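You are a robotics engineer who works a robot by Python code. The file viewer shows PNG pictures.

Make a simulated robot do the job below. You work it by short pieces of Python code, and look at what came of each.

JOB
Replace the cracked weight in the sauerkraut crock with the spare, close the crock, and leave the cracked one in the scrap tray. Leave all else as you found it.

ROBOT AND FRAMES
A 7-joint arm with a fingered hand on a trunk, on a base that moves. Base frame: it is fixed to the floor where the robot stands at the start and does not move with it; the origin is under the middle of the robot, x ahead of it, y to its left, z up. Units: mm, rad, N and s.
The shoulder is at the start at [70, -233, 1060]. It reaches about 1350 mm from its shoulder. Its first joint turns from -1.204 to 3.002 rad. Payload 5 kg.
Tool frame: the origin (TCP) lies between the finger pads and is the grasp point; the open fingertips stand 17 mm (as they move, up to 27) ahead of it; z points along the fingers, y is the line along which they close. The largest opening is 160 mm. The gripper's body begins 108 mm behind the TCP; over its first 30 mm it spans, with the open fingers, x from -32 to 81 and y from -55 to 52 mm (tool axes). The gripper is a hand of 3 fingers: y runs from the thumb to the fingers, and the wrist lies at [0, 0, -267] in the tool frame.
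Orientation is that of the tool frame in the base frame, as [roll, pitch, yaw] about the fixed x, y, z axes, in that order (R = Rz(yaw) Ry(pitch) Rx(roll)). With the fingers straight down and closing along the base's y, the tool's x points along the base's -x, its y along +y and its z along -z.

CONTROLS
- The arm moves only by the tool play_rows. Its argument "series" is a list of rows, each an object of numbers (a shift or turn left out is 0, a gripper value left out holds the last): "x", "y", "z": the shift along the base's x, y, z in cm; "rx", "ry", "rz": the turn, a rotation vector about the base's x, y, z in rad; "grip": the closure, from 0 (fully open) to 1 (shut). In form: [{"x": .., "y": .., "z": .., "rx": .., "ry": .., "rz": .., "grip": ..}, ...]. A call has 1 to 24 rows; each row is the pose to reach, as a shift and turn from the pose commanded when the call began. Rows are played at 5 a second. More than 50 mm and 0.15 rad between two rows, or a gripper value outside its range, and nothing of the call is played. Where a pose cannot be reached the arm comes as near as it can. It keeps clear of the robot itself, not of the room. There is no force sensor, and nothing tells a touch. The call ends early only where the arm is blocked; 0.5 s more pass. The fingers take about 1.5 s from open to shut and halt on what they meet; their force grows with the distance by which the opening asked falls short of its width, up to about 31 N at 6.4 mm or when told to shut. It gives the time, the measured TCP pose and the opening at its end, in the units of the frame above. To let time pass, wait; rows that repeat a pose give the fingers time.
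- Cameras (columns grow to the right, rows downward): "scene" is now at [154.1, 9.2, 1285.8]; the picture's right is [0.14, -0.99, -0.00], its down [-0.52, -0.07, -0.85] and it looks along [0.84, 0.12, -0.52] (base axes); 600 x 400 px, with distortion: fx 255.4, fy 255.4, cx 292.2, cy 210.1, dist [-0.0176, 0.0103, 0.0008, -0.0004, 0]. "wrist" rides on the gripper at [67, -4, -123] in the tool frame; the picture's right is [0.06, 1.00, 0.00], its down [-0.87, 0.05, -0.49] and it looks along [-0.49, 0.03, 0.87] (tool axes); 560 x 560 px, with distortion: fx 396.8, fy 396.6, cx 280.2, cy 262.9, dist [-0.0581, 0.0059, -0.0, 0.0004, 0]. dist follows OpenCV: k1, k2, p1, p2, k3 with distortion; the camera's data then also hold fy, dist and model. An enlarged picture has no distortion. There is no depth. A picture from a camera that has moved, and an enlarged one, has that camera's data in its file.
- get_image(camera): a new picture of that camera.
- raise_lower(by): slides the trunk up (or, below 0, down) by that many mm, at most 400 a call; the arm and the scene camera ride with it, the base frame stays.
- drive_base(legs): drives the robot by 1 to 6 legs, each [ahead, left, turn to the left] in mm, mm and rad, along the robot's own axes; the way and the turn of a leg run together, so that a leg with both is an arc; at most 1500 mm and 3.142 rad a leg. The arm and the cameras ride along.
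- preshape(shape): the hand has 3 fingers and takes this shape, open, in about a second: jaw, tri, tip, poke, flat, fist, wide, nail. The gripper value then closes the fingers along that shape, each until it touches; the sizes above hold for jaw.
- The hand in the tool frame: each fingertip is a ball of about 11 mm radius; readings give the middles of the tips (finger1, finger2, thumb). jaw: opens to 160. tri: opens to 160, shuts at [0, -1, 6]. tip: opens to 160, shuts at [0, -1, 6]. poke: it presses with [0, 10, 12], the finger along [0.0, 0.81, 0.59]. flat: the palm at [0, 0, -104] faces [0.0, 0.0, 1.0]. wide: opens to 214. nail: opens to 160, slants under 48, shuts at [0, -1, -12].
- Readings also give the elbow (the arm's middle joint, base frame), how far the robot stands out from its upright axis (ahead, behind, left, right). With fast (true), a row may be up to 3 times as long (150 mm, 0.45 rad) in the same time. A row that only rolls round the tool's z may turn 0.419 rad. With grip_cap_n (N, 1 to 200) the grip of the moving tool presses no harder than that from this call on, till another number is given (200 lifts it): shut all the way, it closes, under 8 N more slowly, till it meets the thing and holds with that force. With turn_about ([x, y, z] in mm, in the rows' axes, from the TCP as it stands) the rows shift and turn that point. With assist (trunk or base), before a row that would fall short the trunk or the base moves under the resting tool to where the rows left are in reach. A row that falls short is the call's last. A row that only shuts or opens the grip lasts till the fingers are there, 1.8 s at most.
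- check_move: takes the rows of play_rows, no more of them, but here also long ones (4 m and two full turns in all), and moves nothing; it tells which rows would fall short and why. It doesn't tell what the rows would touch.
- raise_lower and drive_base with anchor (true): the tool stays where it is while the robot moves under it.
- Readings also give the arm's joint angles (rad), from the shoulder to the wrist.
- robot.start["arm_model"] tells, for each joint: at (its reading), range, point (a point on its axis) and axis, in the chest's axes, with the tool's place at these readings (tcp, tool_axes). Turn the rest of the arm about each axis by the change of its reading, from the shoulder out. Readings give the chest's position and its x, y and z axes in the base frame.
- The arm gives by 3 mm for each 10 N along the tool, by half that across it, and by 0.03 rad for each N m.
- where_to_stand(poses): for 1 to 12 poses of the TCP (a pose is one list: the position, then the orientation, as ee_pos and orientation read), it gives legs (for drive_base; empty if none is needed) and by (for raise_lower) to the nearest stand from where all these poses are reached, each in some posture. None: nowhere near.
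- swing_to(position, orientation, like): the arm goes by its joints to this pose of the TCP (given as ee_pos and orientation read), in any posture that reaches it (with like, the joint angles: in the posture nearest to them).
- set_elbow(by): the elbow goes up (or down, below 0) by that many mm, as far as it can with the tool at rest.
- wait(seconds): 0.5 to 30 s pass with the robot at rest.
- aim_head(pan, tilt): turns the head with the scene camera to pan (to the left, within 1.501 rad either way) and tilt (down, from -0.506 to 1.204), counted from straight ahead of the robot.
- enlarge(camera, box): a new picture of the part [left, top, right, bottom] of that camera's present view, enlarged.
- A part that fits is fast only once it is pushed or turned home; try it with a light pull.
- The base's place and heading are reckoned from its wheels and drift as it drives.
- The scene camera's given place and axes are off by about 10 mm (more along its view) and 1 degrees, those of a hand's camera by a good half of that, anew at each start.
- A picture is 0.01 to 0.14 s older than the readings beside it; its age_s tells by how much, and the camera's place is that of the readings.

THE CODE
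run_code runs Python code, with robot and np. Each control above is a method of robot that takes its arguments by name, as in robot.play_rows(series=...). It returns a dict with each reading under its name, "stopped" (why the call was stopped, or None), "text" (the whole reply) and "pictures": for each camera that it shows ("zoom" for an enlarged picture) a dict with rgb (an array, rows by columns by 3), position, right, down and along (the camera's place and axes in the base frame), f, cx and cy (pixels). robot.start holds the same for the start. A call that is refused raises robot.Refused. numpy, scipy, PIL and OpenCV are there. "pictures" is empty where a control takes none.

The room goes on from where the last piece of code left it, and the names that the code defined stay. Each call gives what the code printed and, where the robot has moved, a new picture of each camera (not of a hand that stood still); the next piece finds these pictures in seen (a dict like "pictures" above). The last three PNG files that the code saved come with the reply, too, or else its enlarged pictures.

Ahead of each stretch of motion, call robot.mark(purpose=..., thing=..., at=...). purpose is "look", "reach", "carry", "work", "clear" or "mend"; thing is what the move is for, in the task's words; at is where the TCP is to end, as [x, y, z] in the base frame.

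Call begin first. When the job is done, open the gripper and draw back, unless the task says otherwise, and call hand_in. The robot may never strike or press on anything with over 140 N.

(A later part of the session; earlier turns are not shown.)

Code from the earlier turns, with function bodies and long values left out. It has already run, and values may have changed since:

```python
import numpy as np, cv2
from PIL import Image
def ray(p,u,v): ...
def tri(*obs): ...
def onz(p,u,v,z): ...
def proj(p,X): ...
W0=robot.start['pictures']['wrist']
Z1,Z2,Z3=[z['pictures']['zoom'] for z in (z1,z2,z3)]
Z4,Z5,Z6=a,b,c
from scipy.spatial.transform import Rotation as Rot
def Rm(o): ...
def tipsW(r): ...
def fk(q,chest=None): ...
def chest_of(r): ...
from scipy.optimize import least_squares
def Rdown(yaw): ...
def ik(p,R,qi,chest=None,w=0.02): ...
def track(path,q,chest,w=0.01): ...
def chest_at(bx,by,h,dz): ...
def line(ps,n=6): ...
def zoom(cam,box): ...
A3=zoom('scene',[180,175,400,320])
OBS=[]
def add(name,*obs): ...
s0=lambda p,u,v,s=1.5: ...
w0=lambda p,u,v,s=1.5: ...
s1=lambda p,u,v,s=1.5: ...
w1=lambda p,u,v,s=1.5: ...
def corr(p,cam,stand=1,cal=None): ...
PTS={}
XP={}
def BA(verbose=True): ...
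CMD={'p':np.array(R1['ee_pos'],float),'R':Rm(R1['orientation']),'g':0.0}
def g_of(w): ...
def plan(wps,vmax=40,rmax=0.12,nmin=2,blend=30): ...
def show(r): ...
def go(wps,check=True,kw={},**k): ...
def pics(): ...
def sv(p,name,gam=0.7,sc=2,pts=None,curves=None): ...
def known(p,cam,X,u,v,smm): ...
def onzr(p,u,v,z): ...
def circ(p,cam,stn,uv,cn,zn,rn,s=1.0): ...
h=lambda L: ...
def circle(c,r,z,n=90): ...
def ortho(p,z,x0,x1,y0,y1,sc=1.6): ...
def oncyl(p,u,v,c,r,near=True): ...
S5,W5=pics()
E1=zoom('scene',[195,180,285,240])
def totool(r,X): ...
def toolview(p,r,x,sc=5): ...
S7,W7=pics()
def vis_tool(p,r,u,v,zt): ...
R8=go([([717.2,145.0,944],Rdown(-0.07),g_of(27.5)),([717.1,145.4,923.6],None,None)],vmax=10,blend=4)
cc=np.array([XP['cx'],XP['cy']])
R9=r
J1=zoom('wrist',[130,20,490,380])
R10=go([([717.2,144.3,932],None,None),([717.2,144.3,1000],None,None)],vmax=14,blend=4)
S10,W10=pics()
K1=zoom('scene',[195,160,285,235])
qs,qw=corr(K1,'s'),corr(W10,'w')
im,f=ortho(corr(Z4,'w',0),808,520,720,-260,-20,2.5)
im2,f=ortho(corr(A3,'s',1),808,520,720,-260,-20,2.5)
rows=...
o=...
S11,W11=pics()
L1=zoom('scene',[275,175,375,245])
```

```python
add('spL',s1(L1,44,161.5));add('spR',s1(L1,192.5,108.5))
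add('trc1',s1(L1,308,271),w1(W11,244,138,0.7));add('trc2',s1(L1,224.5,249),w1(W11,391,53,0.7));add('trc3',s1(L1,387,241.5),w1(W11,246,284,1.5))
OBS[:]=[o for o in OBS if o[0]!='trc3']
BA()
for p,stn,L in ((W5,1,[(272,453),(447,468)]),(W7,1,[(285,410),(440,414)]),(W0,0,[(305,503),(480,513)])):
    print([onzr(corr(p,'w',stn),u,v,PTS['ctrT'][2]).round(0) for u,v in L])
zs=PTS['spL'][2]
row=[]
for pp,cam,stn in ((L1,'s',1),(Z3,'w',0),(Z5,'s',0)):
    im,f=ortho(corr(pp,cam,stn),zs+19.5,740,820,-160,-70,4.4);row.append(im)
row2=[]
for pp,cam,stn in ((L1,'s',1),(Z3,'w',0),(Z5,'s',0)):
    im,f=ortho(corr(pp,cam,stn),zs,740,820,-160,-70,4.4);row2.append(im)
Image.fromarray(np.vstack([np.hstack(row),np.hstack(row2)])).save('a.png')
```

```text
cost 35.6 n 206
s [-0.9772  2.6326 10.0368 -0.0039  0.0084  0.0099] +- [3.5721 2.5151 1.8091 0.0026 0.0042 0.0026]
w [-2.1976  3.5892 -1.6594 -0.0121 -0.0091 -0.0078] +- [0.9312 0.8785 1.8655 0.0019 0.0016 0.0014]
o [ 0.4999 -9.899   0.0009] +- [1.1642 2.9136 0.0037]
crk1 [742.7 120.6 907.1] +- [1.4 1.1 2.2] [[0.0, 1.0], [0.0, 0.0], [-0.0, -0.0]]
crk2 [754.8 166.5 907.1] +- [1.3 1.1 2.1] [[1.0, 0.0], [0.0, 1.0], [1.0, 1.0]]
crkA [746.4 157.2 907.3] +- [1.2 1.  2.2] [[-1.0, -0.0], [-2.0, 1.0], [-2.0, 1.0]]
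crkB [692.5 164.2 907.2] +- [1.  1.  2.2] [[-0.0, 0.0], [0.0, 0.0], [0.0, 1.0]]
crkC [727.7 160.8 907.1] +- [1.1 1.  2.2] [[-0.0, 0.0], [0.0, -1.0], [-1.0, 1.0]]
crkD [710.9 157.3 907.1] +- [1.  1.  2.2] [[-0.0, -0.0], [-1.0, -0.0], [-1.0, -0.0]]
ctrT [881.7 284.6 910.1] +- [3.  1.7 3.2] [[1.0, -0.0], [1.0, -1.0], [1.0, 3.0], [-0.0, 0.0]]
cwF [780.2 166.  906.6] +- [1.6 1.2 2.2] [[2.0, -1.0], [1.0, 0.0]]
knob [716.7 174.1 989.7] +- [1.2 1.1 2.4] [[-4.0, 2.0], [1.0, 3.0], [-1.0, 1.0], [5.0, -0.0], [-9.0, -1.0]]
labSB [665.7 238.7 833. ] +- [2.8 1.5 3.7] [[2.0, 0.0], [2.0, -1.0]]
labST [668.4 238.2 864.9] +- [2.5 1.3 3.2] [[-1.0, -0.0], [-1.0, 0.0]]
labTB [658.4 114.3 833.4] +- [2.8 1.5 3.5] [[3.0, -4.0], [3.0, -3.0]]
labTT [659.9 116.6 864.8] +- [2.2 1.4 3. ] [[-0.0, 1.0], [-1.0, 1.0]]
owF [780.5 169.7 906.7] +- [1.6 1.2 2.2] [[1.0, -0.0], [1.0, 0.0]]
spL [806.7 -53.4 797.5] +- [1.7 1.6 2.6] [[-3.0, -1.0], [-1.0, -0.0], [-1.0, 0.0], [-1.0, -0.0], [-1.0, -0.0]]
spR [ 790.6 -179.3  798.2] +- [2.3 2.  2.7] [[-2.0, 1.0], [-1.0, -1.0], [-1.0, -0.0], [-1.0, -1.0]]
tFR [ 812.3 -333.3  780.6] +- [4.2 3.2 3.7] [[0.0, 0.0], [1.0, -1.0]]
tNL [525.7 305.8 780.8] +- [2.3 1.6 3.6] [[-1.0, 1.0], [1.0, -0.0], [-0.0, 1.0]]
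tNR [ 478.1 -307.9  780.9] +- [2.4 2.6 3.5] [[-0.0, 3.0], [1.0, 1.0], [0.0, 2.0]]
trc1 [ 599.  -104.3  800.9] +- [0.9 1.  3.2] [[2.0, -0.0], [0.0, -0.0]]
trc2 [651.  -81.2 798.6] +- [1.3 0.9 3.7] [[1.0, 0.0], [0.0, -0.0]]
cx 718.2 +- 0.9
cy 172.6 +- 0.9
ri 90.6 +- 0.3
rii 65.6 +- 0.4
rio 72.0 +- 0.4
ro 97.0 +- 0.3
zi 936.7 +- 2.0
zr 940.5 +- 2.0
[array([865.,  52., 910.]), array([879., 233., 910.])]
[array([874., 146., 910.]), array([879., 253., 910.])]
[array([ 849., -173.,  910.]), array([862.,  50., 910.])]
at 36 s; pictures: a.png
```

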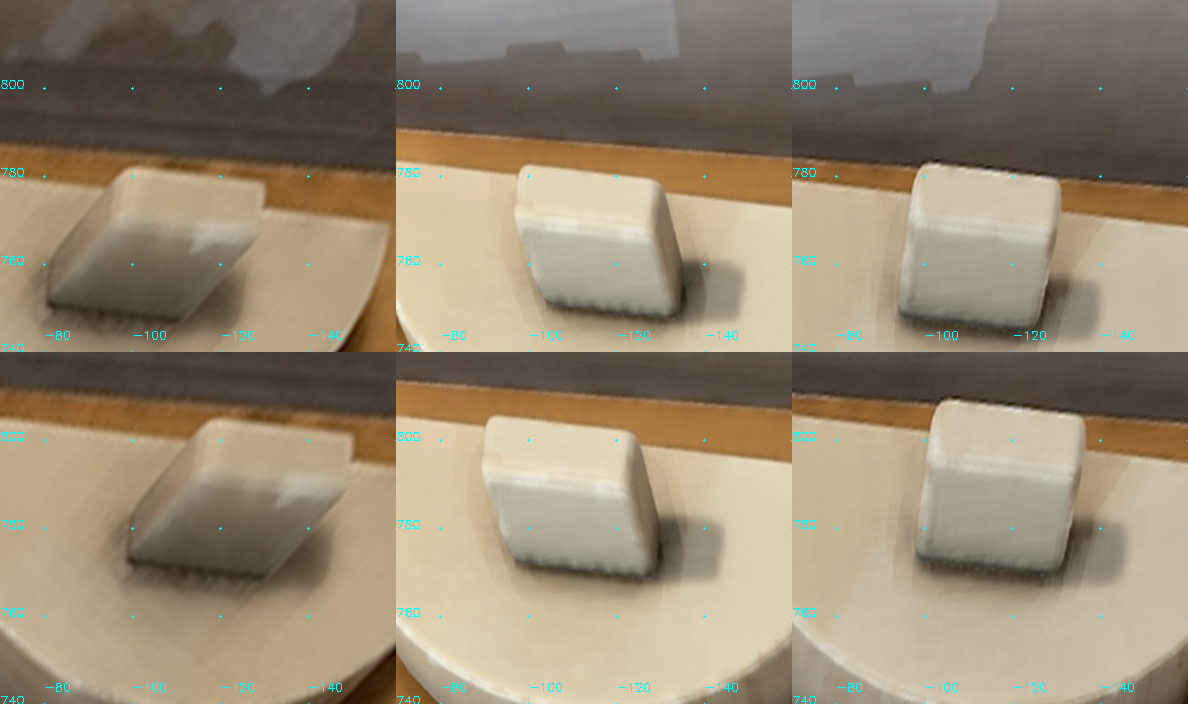

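```python
robot.mark(purpose='clear',thing='cracked weight',at=[616,-138,860])
r=robot.play_rows(series=[{'grip':g_of(29),'z':0.15},{'grip':g_of(29),'z':0.2}]);CMD['g']=g_of(29);CMD['p']=CMD['p']+[0,0,2];show(r)
robot.mark(purpose='reach',thing='spare weight',at=[772,-113,815])
R12=go([([616,-138,868],None,None),([735,-118,872],Rdown(-1.694),None),([767,-112.5,850],None,None)],vmax=30,blend=18)
S12,W12=pics()
M1=zoom('wrist',[150,25,480,355]);M2=zoom('scene',[260,165,350,235])
sv(M1,'a.png',0.7);sv(M2,'b.png',0.6)
```

```text
stopped None t 37.2 pos [614.5, -138.1, 818.1] ori [-3.138, 0.003, 1.416] w 25.4 
 tips [[14.9, 21.0, 4.9], [-15.1, 20.9, 4.7], [0.9, -20.8, 2.9]] q [-0.548, 2.014, 0.229, 1.862, -1.122, 0.251, 2.246] elbow [226.2, -226.5, 1352.6] base [1.7, 511.4, -0.005]
stopped None t 39.6 pos [764.1, -111.7, 851.2] ori [-3.135, -0.002, 1.442] w 30.2 
 tips [[14.8, 24.2, 5.7], [-15.2, 24.6, 6.4], [-0.3, -25.7, 4.2]] q [-0.81, 2.271, 0.394, 1.569, -1.03, 0.459, 2.241] elbow [363.8, -144.5, 1388.3] base [1.7, 511.4, -0.005]
at 40 s; pictures: scene, wrist, a.png, b.png
```

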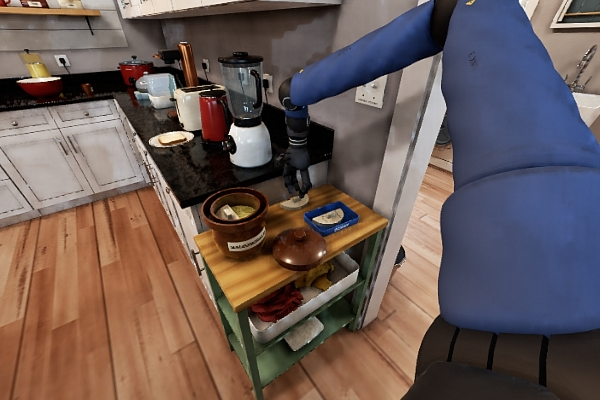

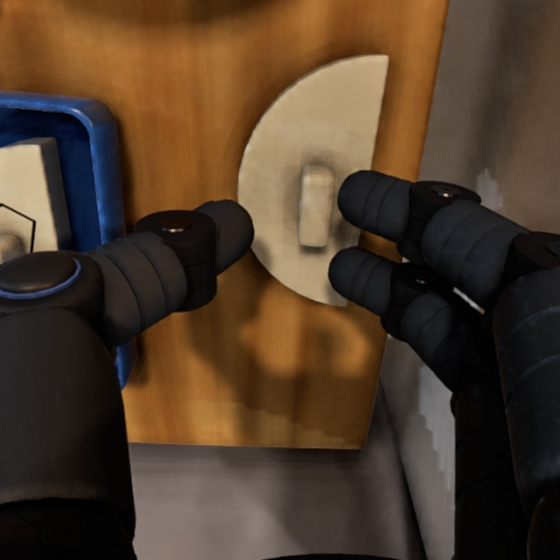

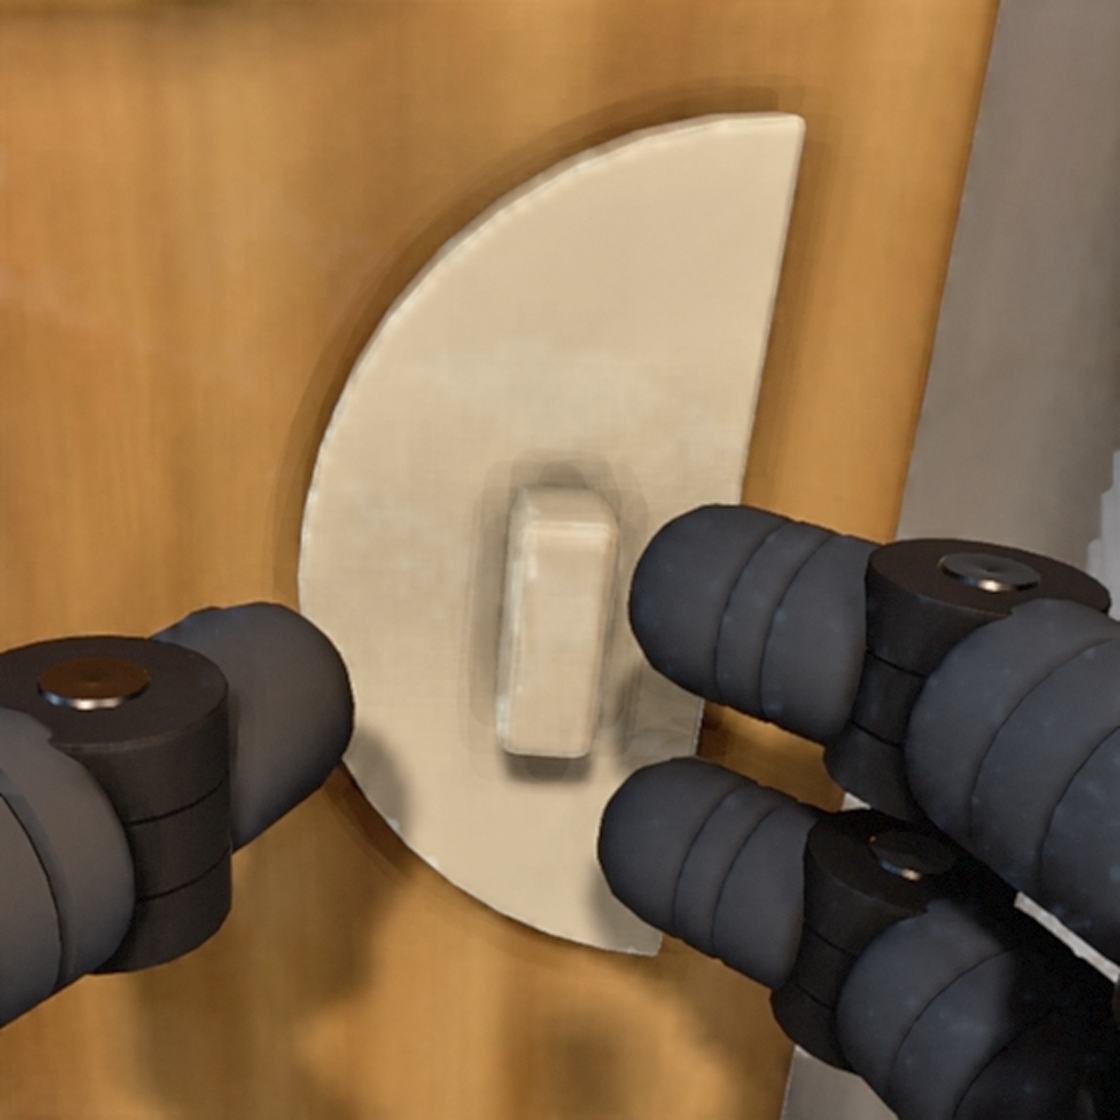

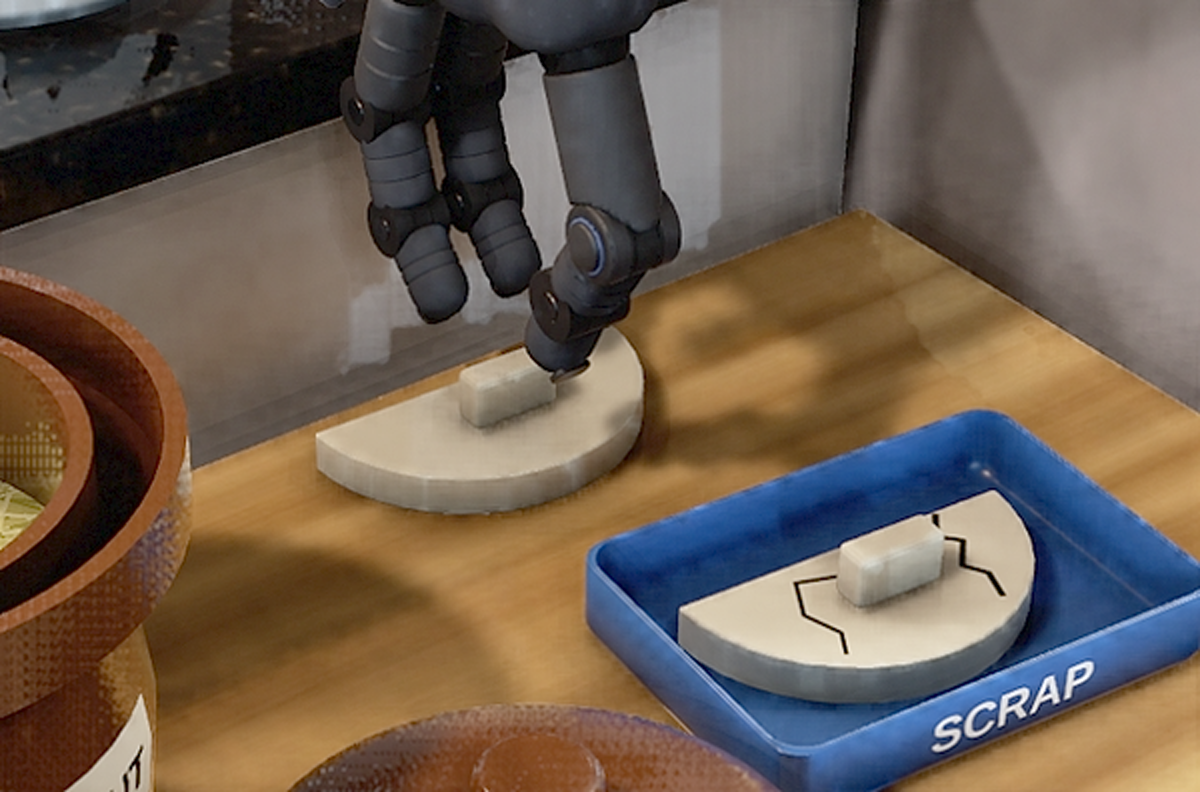

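```python
add('spL',w1(M1,402,58,1.2),s1(M2,158,217));add('spR',w1(M1,328,478,1.2));add('tFR',w1(W12,361,449,1),s1(M2,431,104.5))
add('trd',w1(W12,55,138,1),s1(M2,339.5,304))
BA()
q=corr(M1,'w');zs=(PTS['spL'][2]+PTS['spR'][2])/2
a,b=onzr(q,402,58,zs),onzr(q,328,478,zs);print(a,b,np.arctan2(*(a-b)[:2]),(a+b)/2,'arc',onzr(q,149,290,zs))
print('handle',[onzr(q,u/2,v/2,zs+19).round(1) for u,v in [(520,525),(616,530),(500,745),(593,750),(565,520),(545,757)]])
print('tool of handle centre',totool(R12,onzr(q,557/2,640/2,zs+19)),onzr(q,557/2,640/2,zs+19))
print('in-hand cracked', totool(R9,onzr(corr(J1,'w'),520/2,700/2,PTS['crkA'][2]+19)), 'dz',R9['ee_pos'][2]-PTS['crkA'][2])
```

```text
cost 40.8 n 220
s [-2.1319  2.0588 10.2509 -0.0045  0.0105  0.0108] +- [3.3357 2.387  1.7445 0.0024 0.0036 0.0024]
w [-2.7312  3.7813 -1.7756 -0.0115 -0.0098 -0.0081] +- [0.7504 0.8656 1.6988 0.0018 0.0015 0.0014]
o [ -0.2217 -10.112   -0.0001] +- [1.0371 2.6523 0.0035]
crk1 [742.7 119.9 907. ] +- [1.2 0.8 2.1] [[0.0, 0.0], [0.0, 0.0], [-0.0, -0.0]]
crk2 [754.8 165.8 907. ] +- [1.1 0.8 2. ] [[1.0, 0.0], [0.0, 1.0], [1.0, 1.0]]
crkA [746.5 156.6 907.3] +- [1.  0.8 2.1] [[-1.0, -0.0], [-2.0, 1.0], [-2.0, 1.0]]
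crkB [692.6 163.6 907.2] +- [0.8 0.7 2.1] [[0.0, 0.0], [0.0, 0.0], [0.0, 1.0]]
crkC [727.7 160.1 907.1] +- [1.  0.8 2.1] [[-0.0, 0.0], [0.0, -1.0], [-1.0, 1.0]]
crkD [711.  156.7 907. ] +- [0.9 0.8 2.1] [[-0.0, -0.0], [-1.0, -0.0], [-0.0, -0.0]]
ctrT [881.4 283.7 910.3] +- [2.8 1.5 3.1] [[1.0, -0.0], [1.0, -1.0], [-0.0, 2.0], [-0.0, 0.0]]
cwF [780.2 165.3 906.6] +- [1.5 0.9 2.1] [[2.0, -1.0], [1.0, 0.0]]
knob [716.9 173.3 989.6] +- [1.1 0.8 2.3] [[-5.0, 2.0], [1.0, 3.0], [-1.0, 1.0], [5.0, -0.0], [-10.0, -1.0]]
labSB [665.9 238.  832.8] +- [2.7 1.2 3.7] [[2.0, 0.0], [2.0, -1.0]]
labST [668.6 237.5 864.8] +- [2.4 1.1 3.2] [[-0.0, 0.0], [-0.0, 0.0]]
labTB [658.4 113.4 833.2] +- [2.8 1.3 3.5] [[3.0, -4.0], [3.0, -3.0]]
labTT [660.  115.6 864.7] +- [2.1 1.  2.9] [[-0.0, 0.0], [-1.0, 1.0]]
owF [780.5 169.  906.7] +- [1.5 0.9 2.1] [[1.0, -0.0], [1.0, 0.0]]
spL [807.1 -55.5 796.4] +- [0.8 0.7 2.3] [[-2.0, -1.0], [-3.0, -0.0], [-0.0, 0.0], [-2.0, -1.0], [-0.0, -0.0], [0.0, -1.0], [0.0, -0.0]]
spR [ 791.3 -181.2  796.9] +- [0.8 1.1 2.2] [[-2.0, 1.0], [-2.0, -1.0], [-1.0, -0.0], [-1.0, -1.0], [-0.0, -0.0]]
tFR [ 809.  -334.1  781. ] +- [1.1 2.3 2.5] [[1.0, -1.0], [1.0, -0.0], [0.0, 0.0], [0.0, -0.0]]
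tNL [525.8 305.2 780.9] +- [2.  1.5 3. ] [[-1.0, 1.0], [1.0, -0.0], [0.0, 1.0]]
tNR [ 477. -309.  781.] +- [2.  2.  2.7] [[0.0, 2.0], [1.0, 0.0], [0.0, 2.0]]
trc1 [ 598.4 -104.3  801.2] +- [0.7 0.9 3.1] [[1.0, -0.0], [0.0, -0.0]]
trc2 [650.3 -81.2 799. ] +- [1.  0.8 3.4] [[0.0, 0.0], [0.0, -0.0]]
trd [655.9 -79.8 795.2] +- [1.4 0.9 2.7] [[-0.0, 1.0], [-7.0, 2.0]]
cx 718.2 +- 0.7
cy 171.9 +- 0.6
ri 90.6 +- 0.3
rii 65.6 +- 0.4
rio 72.0 +- 0.4
ro 97.0 +- 0.3
zi 936.7 +- 1.9
zr 940.4 +- 1.9
[807.06245333 -55.65941018 796.65582433] [ 791.45643161 -181.47842728  796.65582433] 0.12340519732296659 [ 799.25944247 -118.56891873  796.65582433] arc [ 738.25385094 -111.15417787  796.65582433]
handle [array([770.4, -98.7, 815.7]), array([ 782.5, -100.1,  815.7]), array([ 766.6, -130. ,  815.7]), array([ 779.5, -131.4,  815.7]), array([776.1, -98.4, 815.7]), array([ 772.8, -132.2,  815.7])]
tool of handle centre [-1.7 11.2 35.5] [ 774.77611859 -114.7028462   815.65582433]
in-hand cracked [ 1.9  2.4 -0.9] dz 18.11348729996689
at 40 s; pictures: none, as the robot has not moved
```

```python
go([([774.3,-115.6,835],None,None),([774.8,-115.7,814.8],None,None)],vmax=14,blend=6)
r=robot.play_rows(series=[{'grip':g_of(17)},{'grip':1.0},{'grip':1.0}]);CMD['g']=1.0;show(r);R13=r
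S13,W13=pics()
N1=zoom('wrist',[150,25,480,355]);N2=zoom('scene',[268,172,328,218])
sv(N1,'a.png',0.7);sv(N2,'b.png',0.6)
```

```text
stopped None t 41.1 pos [772.5, -115.0, 816.0] ori [-3.136, 0.0, 1.44] w 30.2 
 tips [[14.8, 24.2, 5.7], [-15.2, 24.6, 6.4], [-0.3, -25.7, 4.2]] q [-0.876, 2.274, 0.403, 1.539, -0.984, 0.442, 2.244] elbow [372.7, -142.3, 1369.5] base [1.7, 511.4, -0.005]
stopped None t 43.3 pos [772.2, -115.2, 815.9] ori [-3.138, -0.001, 1.44] w 15.4 
 tips [[15.4, 14.9, 4.4], [-15.4, 15.5, 4.9], [-0.6, -14.7, 3.2]] q [-0.874, 2.272, 0.401, 1.541, -0.983, 0.44, 2.244] elbow [372.7, -142.3, 1369.5] base [1.7, 511.4, -0.005]
at 43 s; pictures: scene, wrist, a.png, b.png
```

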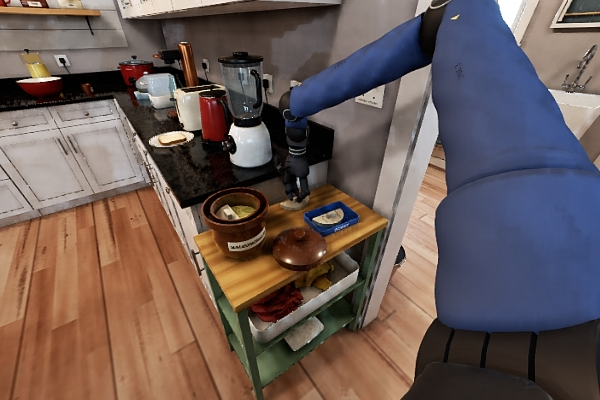

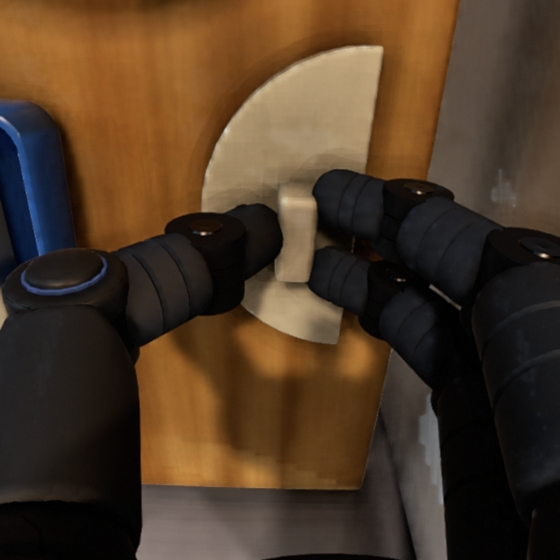

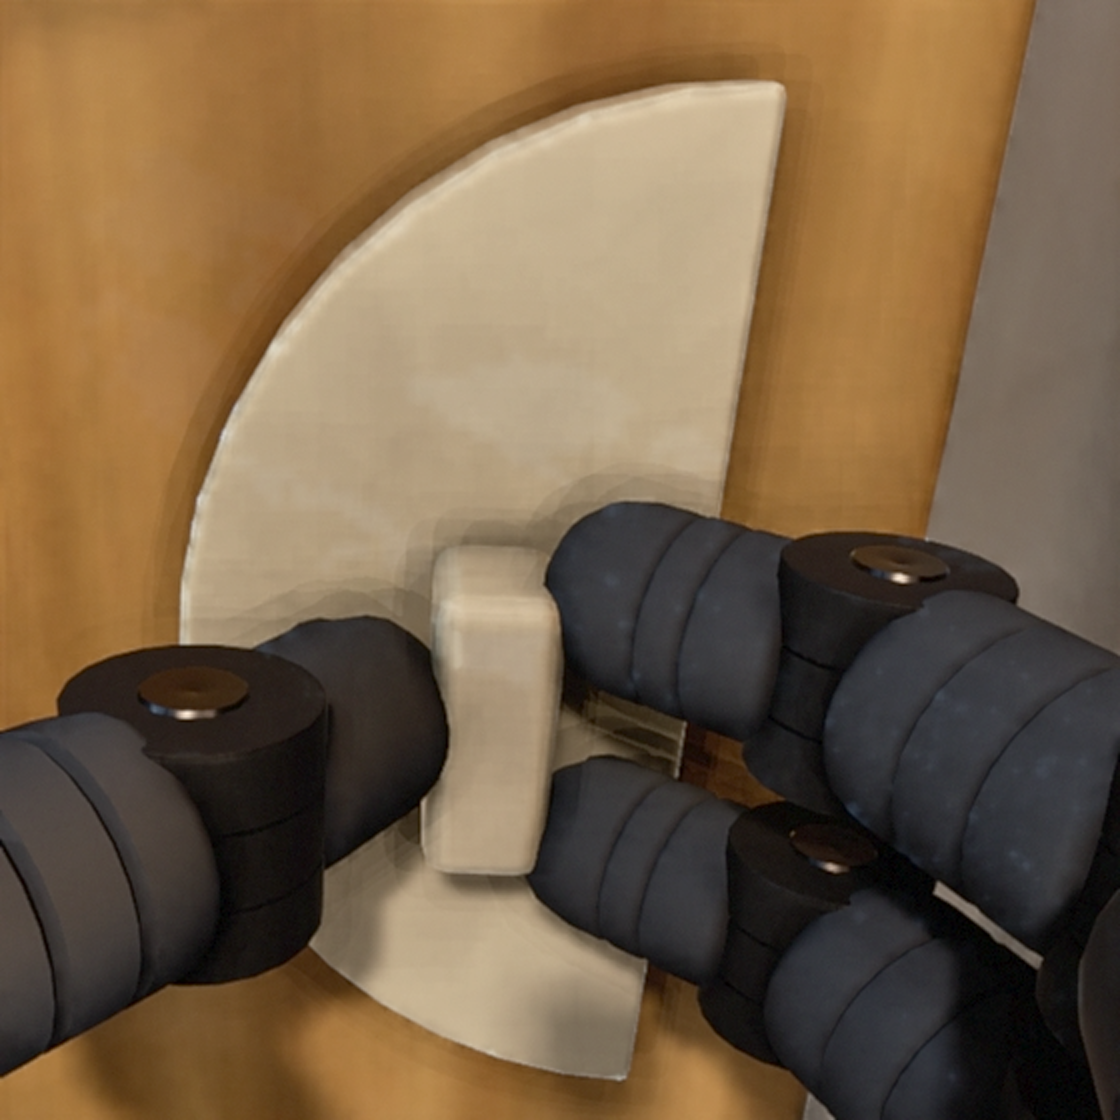

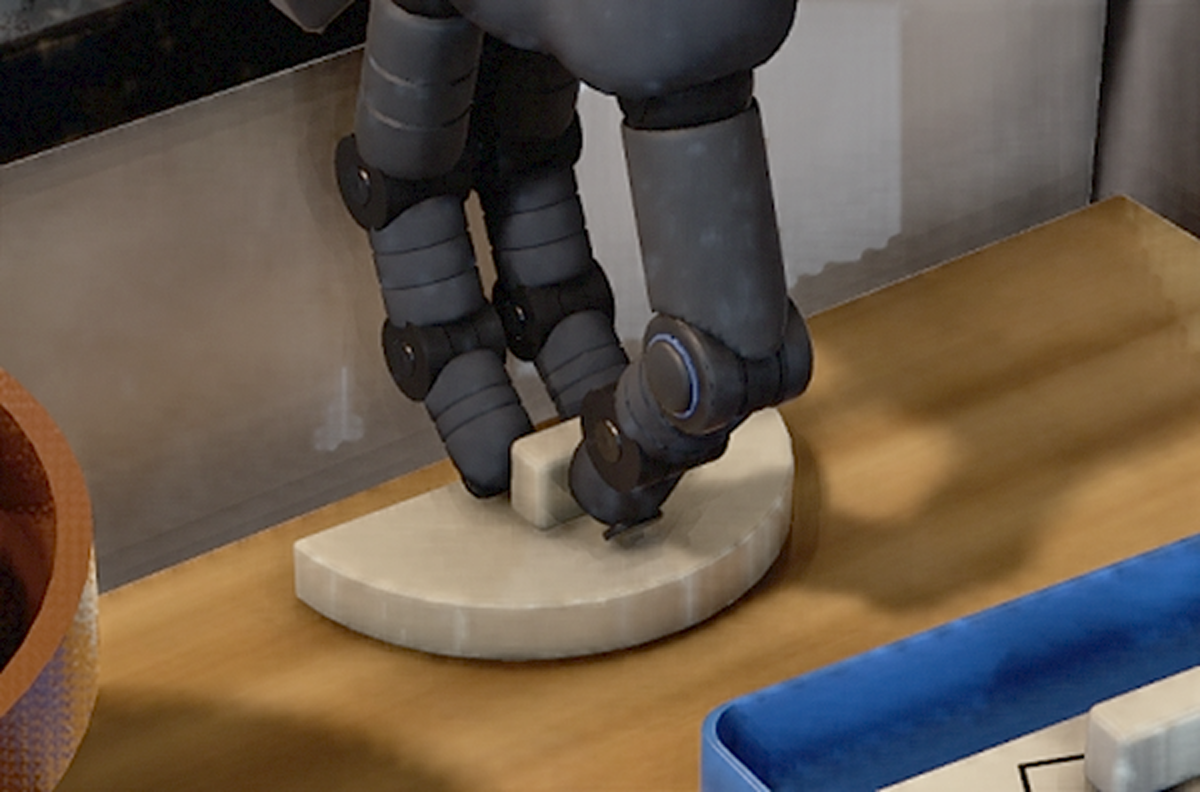

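```python
robot.mark(purpose='carry',thing='spare weight',at=[717,145,925])
R14=go([([770,-115,845],None,None),([738,-95,965],Rdown(-1.4),None),([720,0,1008],Rdown(-0.75),None),([717,135,1005],Rdown(-0.08),None),([717.3,144.3,984],Rdown(-0.06),None)],vmax=30,rmax=0.13,blend=22)
S14,W14=pics()
O1=zoom('wrist',[130,0,510,380]);O2=zoom('scene',[198,172,278,228])
sv(O1,'a.png',0.7);sv(O2,'b.png',0.6)
```

```text
stopped None t 47.6 pos [714.5, 146.2, 986.6] ori [-3.141, 0.003, 3.077] w 15.3 
 tips [[15.4, 14.9, 4.4], [-15.4, 15.5, 4.9], [-0.6, -14.7, 3.2]] q [-0.679, 2.403, 0.661, 1.922, -1.147, 0.492, 1.059] elbow [363.3, -83.4, 1475.1] base [1.7, 511.4, -0.005]
at 48 s; pictures: scene, wrist, a.png, b.png
```

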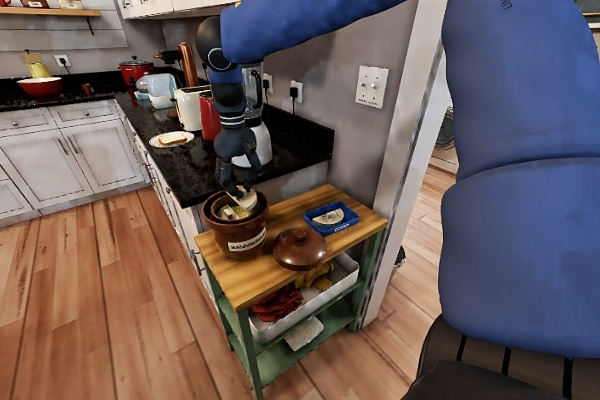

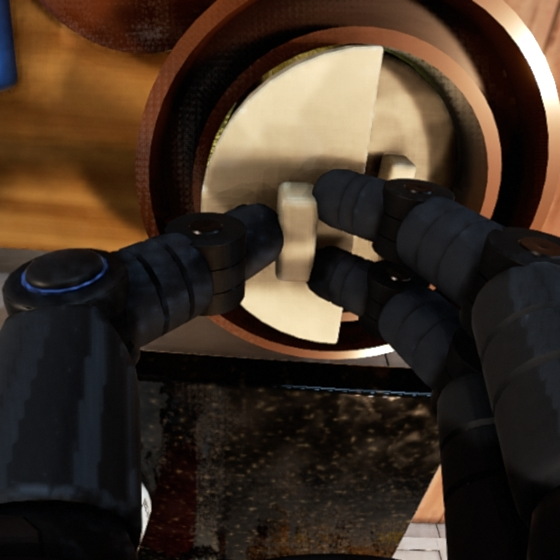

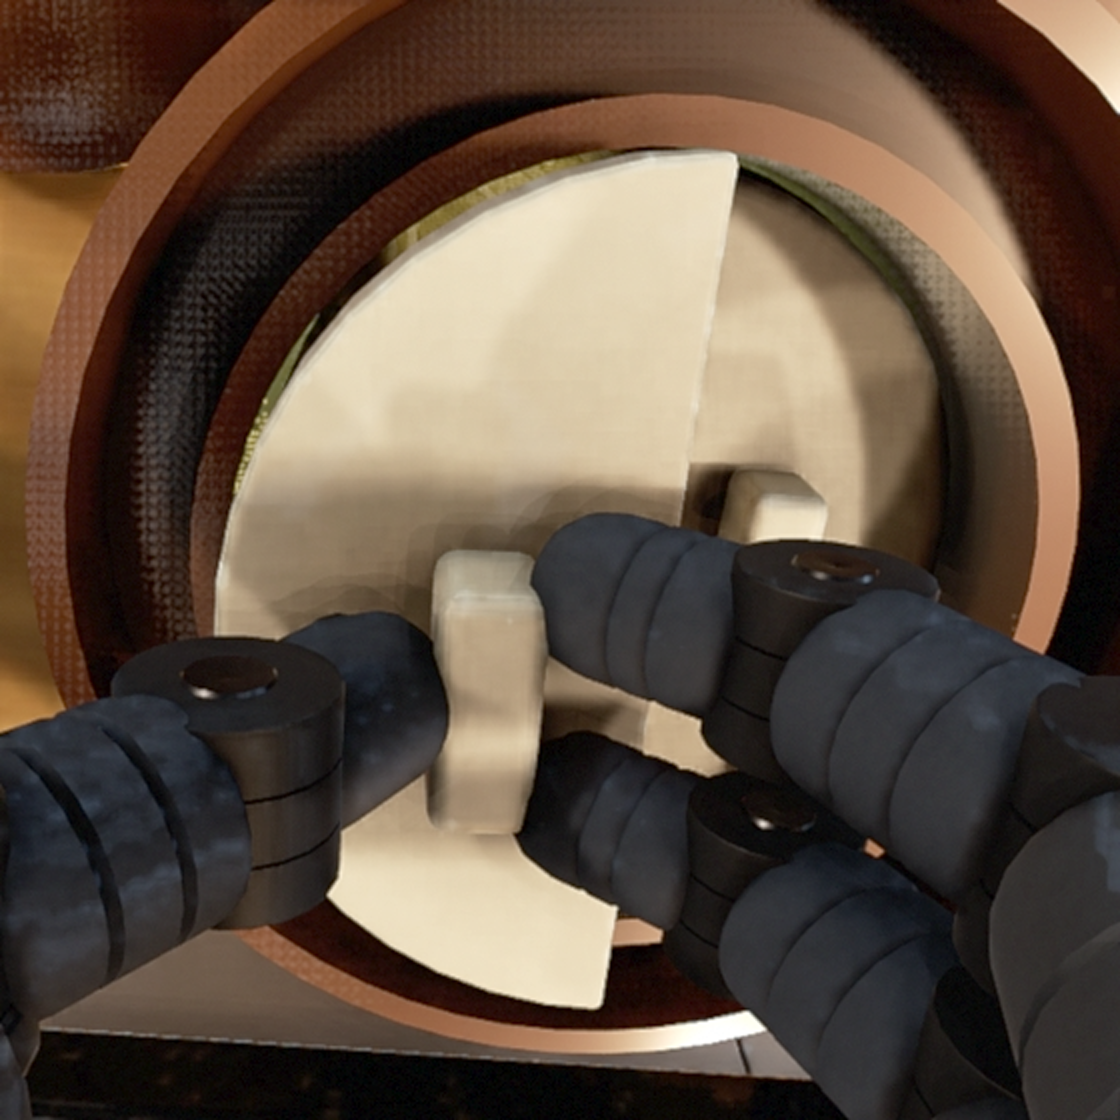

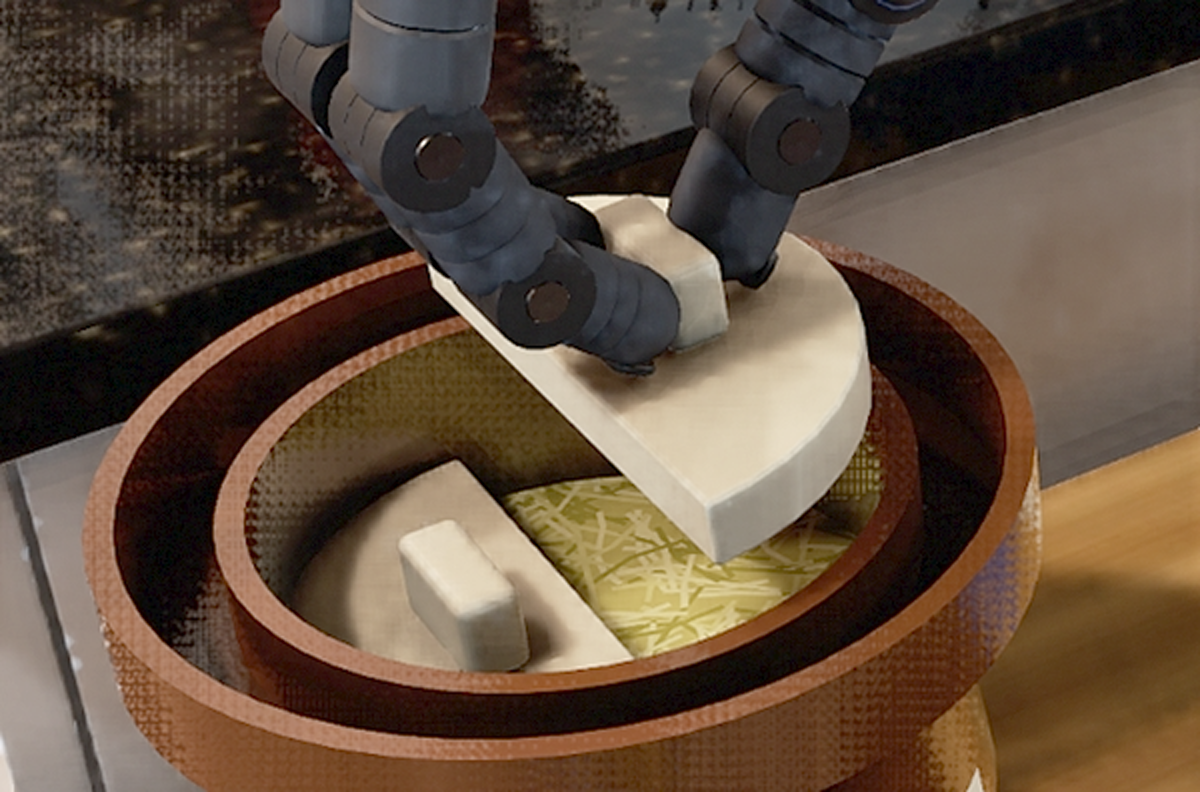

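```python
qw,qs=corr(O1,'w'),corr(O2,'s')
Xn,e=tri((qw,368.5,76.5),(qs,354.5,252));print('near corner',Xn,e,totool(R14,Xn))
ztop=R14['ee_pos'][2]-19.3
a=onzr(qw,368.5,76.5,ztop);b=onzr(qw,301.5,504,ztop);print('corners',a,b,'mid',(a+b)/2,'yaw',np.arctan2((b-a)[1],(b-a)[0]),'len',np.linalg.norm(a-b))
def fitc(P):
    P=np.array(P)[:,:2];s=least_squares(lambda x:np.linalg.norm(P-x[:2],axis=1)-x[2],np.r_[P.mean(0),60]);return s.x.round(2),s.fun.round(1)
print('spare arc',fitc([onzr(qw,u/2,v/2,ztop) for u,v in [(700,152),(560,178),(440,238),(310,350),(240,480),(215,600),(330,895),(440,972),(590,1008)]]))
print('outer rim',fitc([onzr(qw,u/2,v/2,XP['zr']) for u,v in [(25,490),(125,172),(610,1053),(240,930),(760,1038),(60,700)]]))
print('inner lip outer',fitc([onzr(qw,u/2,v/2,XP['zi']) for u,v in [(190,510),(660,93),(1080,490),(900,157),(330,227),(1050,640)]]))
print('inner lip inner',fitc([onzr(qw,u/2,v/2,XP['zi']) for u,v in [(1037,500),(600,150),(880,208),(1012,640),(380,250),(233,500)]]))
print('scene rim',fitc([onzr(qs,u/2,v/2,XP['zr']) for u,v in [(83,530),(450,760),(1036,430),(410,255),(820,243),(800,675)]]))
print('scene lip inner',fitc([onzr(qs,u/2,v/2,XP['zi']) for u,v in [(245,510),(500,673),(884,470),(460,335),(750,615)]]))
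zn=PTS['owF'][2]
n1,n2=onzr(qs,460/2,460/2,zn),onzr(qs,633/2,657/2,zn);print('neighbour edge',n1,n2,np.arctan2((n1-n2)[1],(n1-n2)[0]))
q=corr(E1,'s');print('before',onzr(q,219,164,zn),onzr(q,301,256,zn))
print('scene spare far corner',onzr(qs,428/2,262/2,ztop),'near',onzr(qs,354.5,252,ztop))
q=corr(J1,'w');print('cracked at grasp',onzr(q,798/2,115/2,zn),onzr(q,636/2,1016/2,zn))
```

```text
near corner [651.9 175.5 967.6] [0.0, 0.0] [64.4 25.2 18.8]
corners [651.92405872 175.59566612 967.3       ] [779.22210214 169.72594952 967.3       ] mid [715.57308043 172.66080782 967.3       ] yaw -0.04607739287366938 len 127.43329797189561
spare arc (array([715.81, 173.92,  63.98]), array([ 0.1,  0. , -0.2,  0.3, -0.1, -0.1, -0.1,  0.4, -0.2]))
outer rim (array([717.26, 174.06,  98.58]), array([ 0.4, -0.6, -0.5, -0.9,  0.6,  0.9]))
inner lip outer (array([717.77, 172.17,  72.49]), array([-0.1, -0.2,  0. , -0. ,  0.2,  0. ]))
inner lip inner (array([717.54, 172.29,  65.97]), array([-0.1,  0. ,  0. ,  0.1, -0. , -0. ]))
scene rim (array([719.68, 172.49,  96.13]), array([ 0.3,  1.7,  1.9, -0.8, -0.1, -3.1]))
scene lip inner (array([718.09, 173.16,  65.21]), array([ 0.3,  0.1,  0.5, -0.4, -0.5]))
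neighbour edge [780.43043728 169.55546872 906.70794741] [692.59652361 176.86937832 906.70794741] -0.08307810443829616
before [780.49888163 169.71297257 906.70794741] [692.12071192 176.56358479 906.70794741]
scene spare far corner [766.62691185 174.31755946 967.3       ] near [652.26637107 175.38915901 967.3       ]
cracked at grasp [653.78720316 178.07045373 906.70794741] [780.8766725  168.56374752 906.70794741]
at 48 s; pictures: none, as the robot has not moved
```

```python
SPC=totool(R14,[715.8,173.9,ztop]);print(SPC)
def spare_now(r):
    R=Rm(r['orientation']);c=np.array(r['ee_pos'])+R@SPC
    d=R@Rm(R14['orientation']).T@((b-a)/127.4);return c.round(1),round(float(np.arctan2(d[1],d[0])),3)
R15=go([([718.4,143.4,973],Rdown(-0.087),None)],vmax=8)
print(spare_now(R15))
S15,W15=pics()
P1=zoom('wrist',[130,0,510,380]);sv(P1,'a.png',0.7)
```

```text
[ 0.5 27.7 19.3]
stopped None t 48.8 pos [715.0, 144.6, 975.1] ori [3.138, -0.001, 3.052] w 15.4 
 tips [[15.4, 14.9, 4.4], [-15.4, 15.5, 4.9], [-0.6, -14.7, 3.2]] q [-0.696, 2.4, 0.658, 1.918, -1.136, 0.483, 1.084] elbow [365.4, -84.8, 1468.1] base [1.7, 511.4, -0.005]
(array([717. , 172.3, 955.9]), -0.071)
at 49 s; pictures: scene, wrist, a.png
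```

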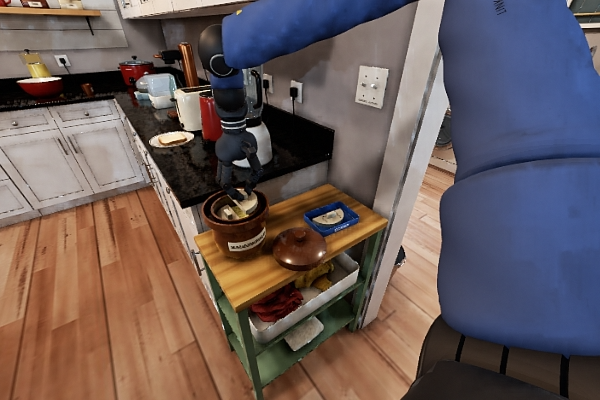

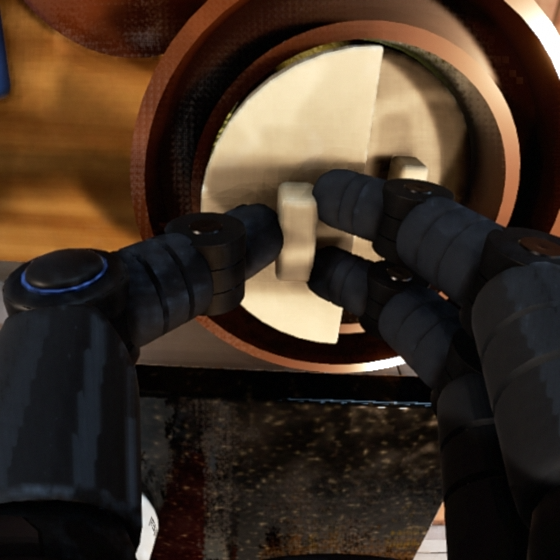

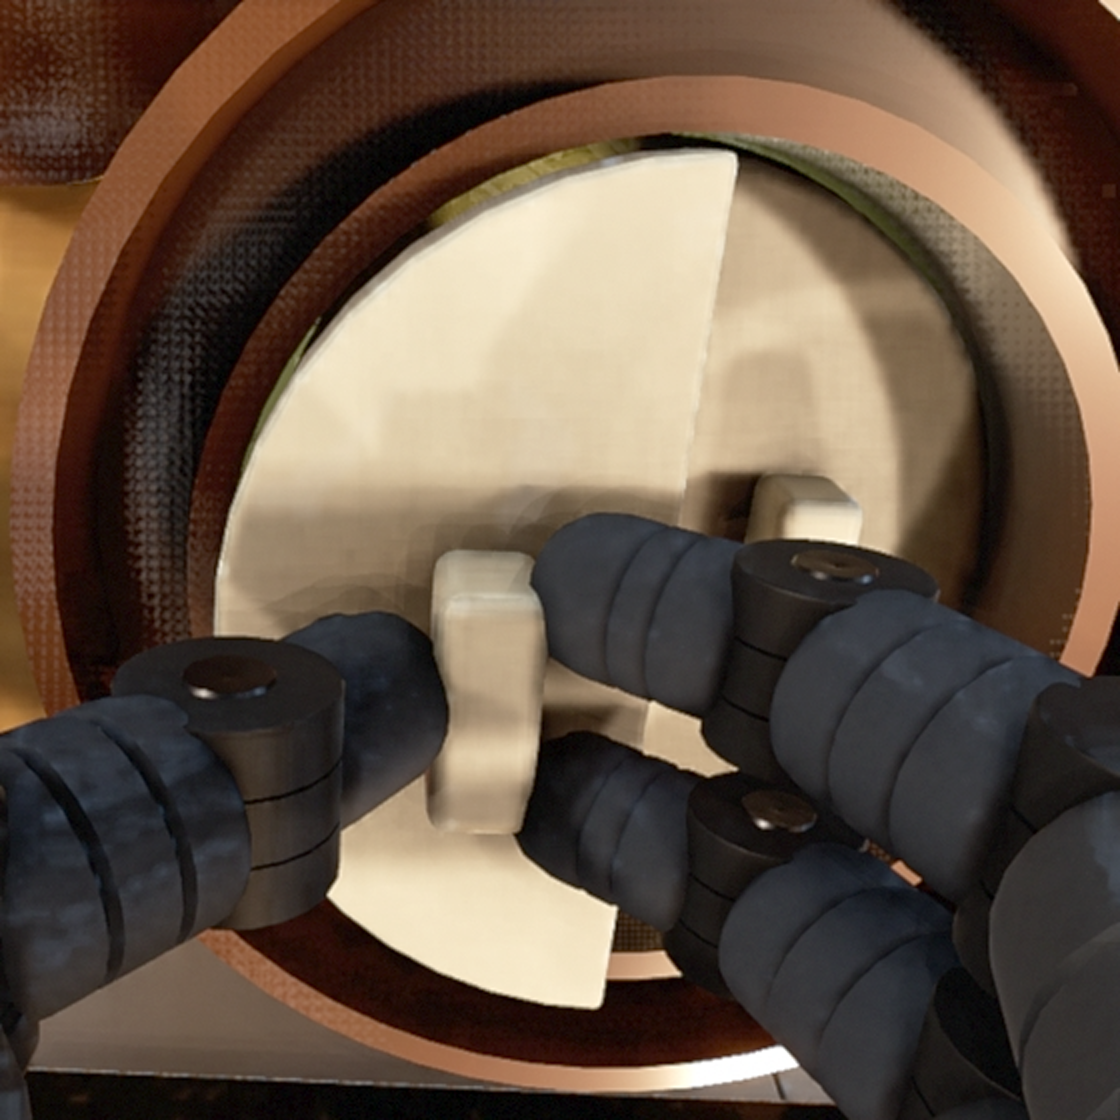

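```python
qw=corr(P1,'w')
print('lip outer',fitc([onzr(qw,u/2,v/2,XP['zi']) for u,v in [(187,530),(700,75),(1000,180),(340,222),(640,980),(1118,370)]]))
print('lip inner',fitc([onzr(qw,u/2,v/2,XP['zi']) for u,v in [(1091,510),(690,133),(930,205),(1062,665),(640,952),(425,220),(315,325)]]))
print(spare_now(R15))
```

```text
lip outer (array([719.72, 170.73,  72.38]), array([-0.1,  0. ,  0.2,  0. ,  0.1, -0.2]))
lip inner (array([719.63, 170.88,  66.02]), array([-0.2,  0.1, -0.3,  0.5, -0.2,  0.1,  0.1]))
(array([717. , 172.3, 955.9]), -0.071)
at 49 s; pictures: none, as the robot has not moved
```

```python
from scipy.ndimage import map_coordinates, gaussian_filter
def edgefit(p,c,r,z,angs,win=2.0,minmag=4):
    g=gaussian_filter(((p['rgb']/255.)**0.6*255).astype(float),(0.7,0.7,0));P=[];UV=[]
    for t in np.radians(angs):
        rs=np.arange(r-win,r+win,0.1);X=np.c_[c[0]+rs*np.cos(t),c[1]+rs*np.sin(t),np.full(len(rs),z)];uv=proj(p,X)
        if uv.min()<1 or uv[:,0].max()>g.shape[1]-2 or uv[:,1].max()>g.shape[0]-2: continue
        v=np.stack([map_coordinates(g[...,k],[uv[:,1],uv[:,0]],order=1) for k in range(3)],1)
        d=np.linalg.norm(v[4:]-v[:-4],axis=1);i=d.argmax()
        if d[i]>minmag and 0<i<len(d)-1: P.append(X[i+2])
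    P=np.array(P);s=least_squares(lambda x:np.linalg.norm(P[:,:2]-x[:2],axis=1)-x[2],np.r_[c,r],loss='cauchy',f_scale=0.2)
    return s.x.round(2),len(P),int((abs(s.fun)<0.3).sum()),P
for nm,pp,rr in (('O1',O1,R14),('P1',P1,R15)):
    q=corr(pp,'w');c0={'O1':[717.7,172.2],'P1':[719.7,170.8]}[nm];sc=spare_now(rr)[0]
    o=edgefit(q,c0,72.4,XP['zi'],np.r_[70:275:3,-8:8:2]);i=edgefit(q,c0,66,XP['zi'],np.r_[70:235:3,-8:8:2],1.2)
    s_=edgefit(q,sc[:2],64,sc[2],np.r_[180:270:3,-45:-6:3],1.0)
    print(nm,'cam',q['position'].round(1),'lip outer',o[:3],'inner',i[:3],'spare',s_[:3])
sv(q,'a.png',0.6,curves=[o[3],i[3],s_[3]])
im,f=ortho(q,XP['zi'],635,700,110,230,9);
for X in circle(sc[:2],64,0,360): cv2.circle(im,f(X[0],X[1]),1,(255,0,0),-1)
Image.fromarray(im).save('b.png')
P2=zoom('scene',[208,185,268,225]);q2=corr(P2,'s');sv(q2,'c.png',0.6,curves=[circle(sc[:2],64,sc[2],200),circle(sc[:2],64,sc[2]-15.5,200),circle([719.6,170.8],66,XP['zi'],200)])
```

```text
O1 cam [ 649.3  143.9 1113.4] lip outer (array([717.74, 172.28,  72.28]), 67, 63) inner (array([717.52, 172.19,  66.02]), 52, 42) spare (array([716.01, 173.93,  64.14]), 35, 28)
P1 cam [ 652.4  141.3 1101.3] lip outer (array([719.51, 170.71,  72.23]), 55, 51) inner (array([719.19, 170.59,  65.94]), 49, 43) spare (array([715.37, 170.65,  62.08]), 22, 16)
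at 49 s; pictures: a.png, b.png, c.png
```

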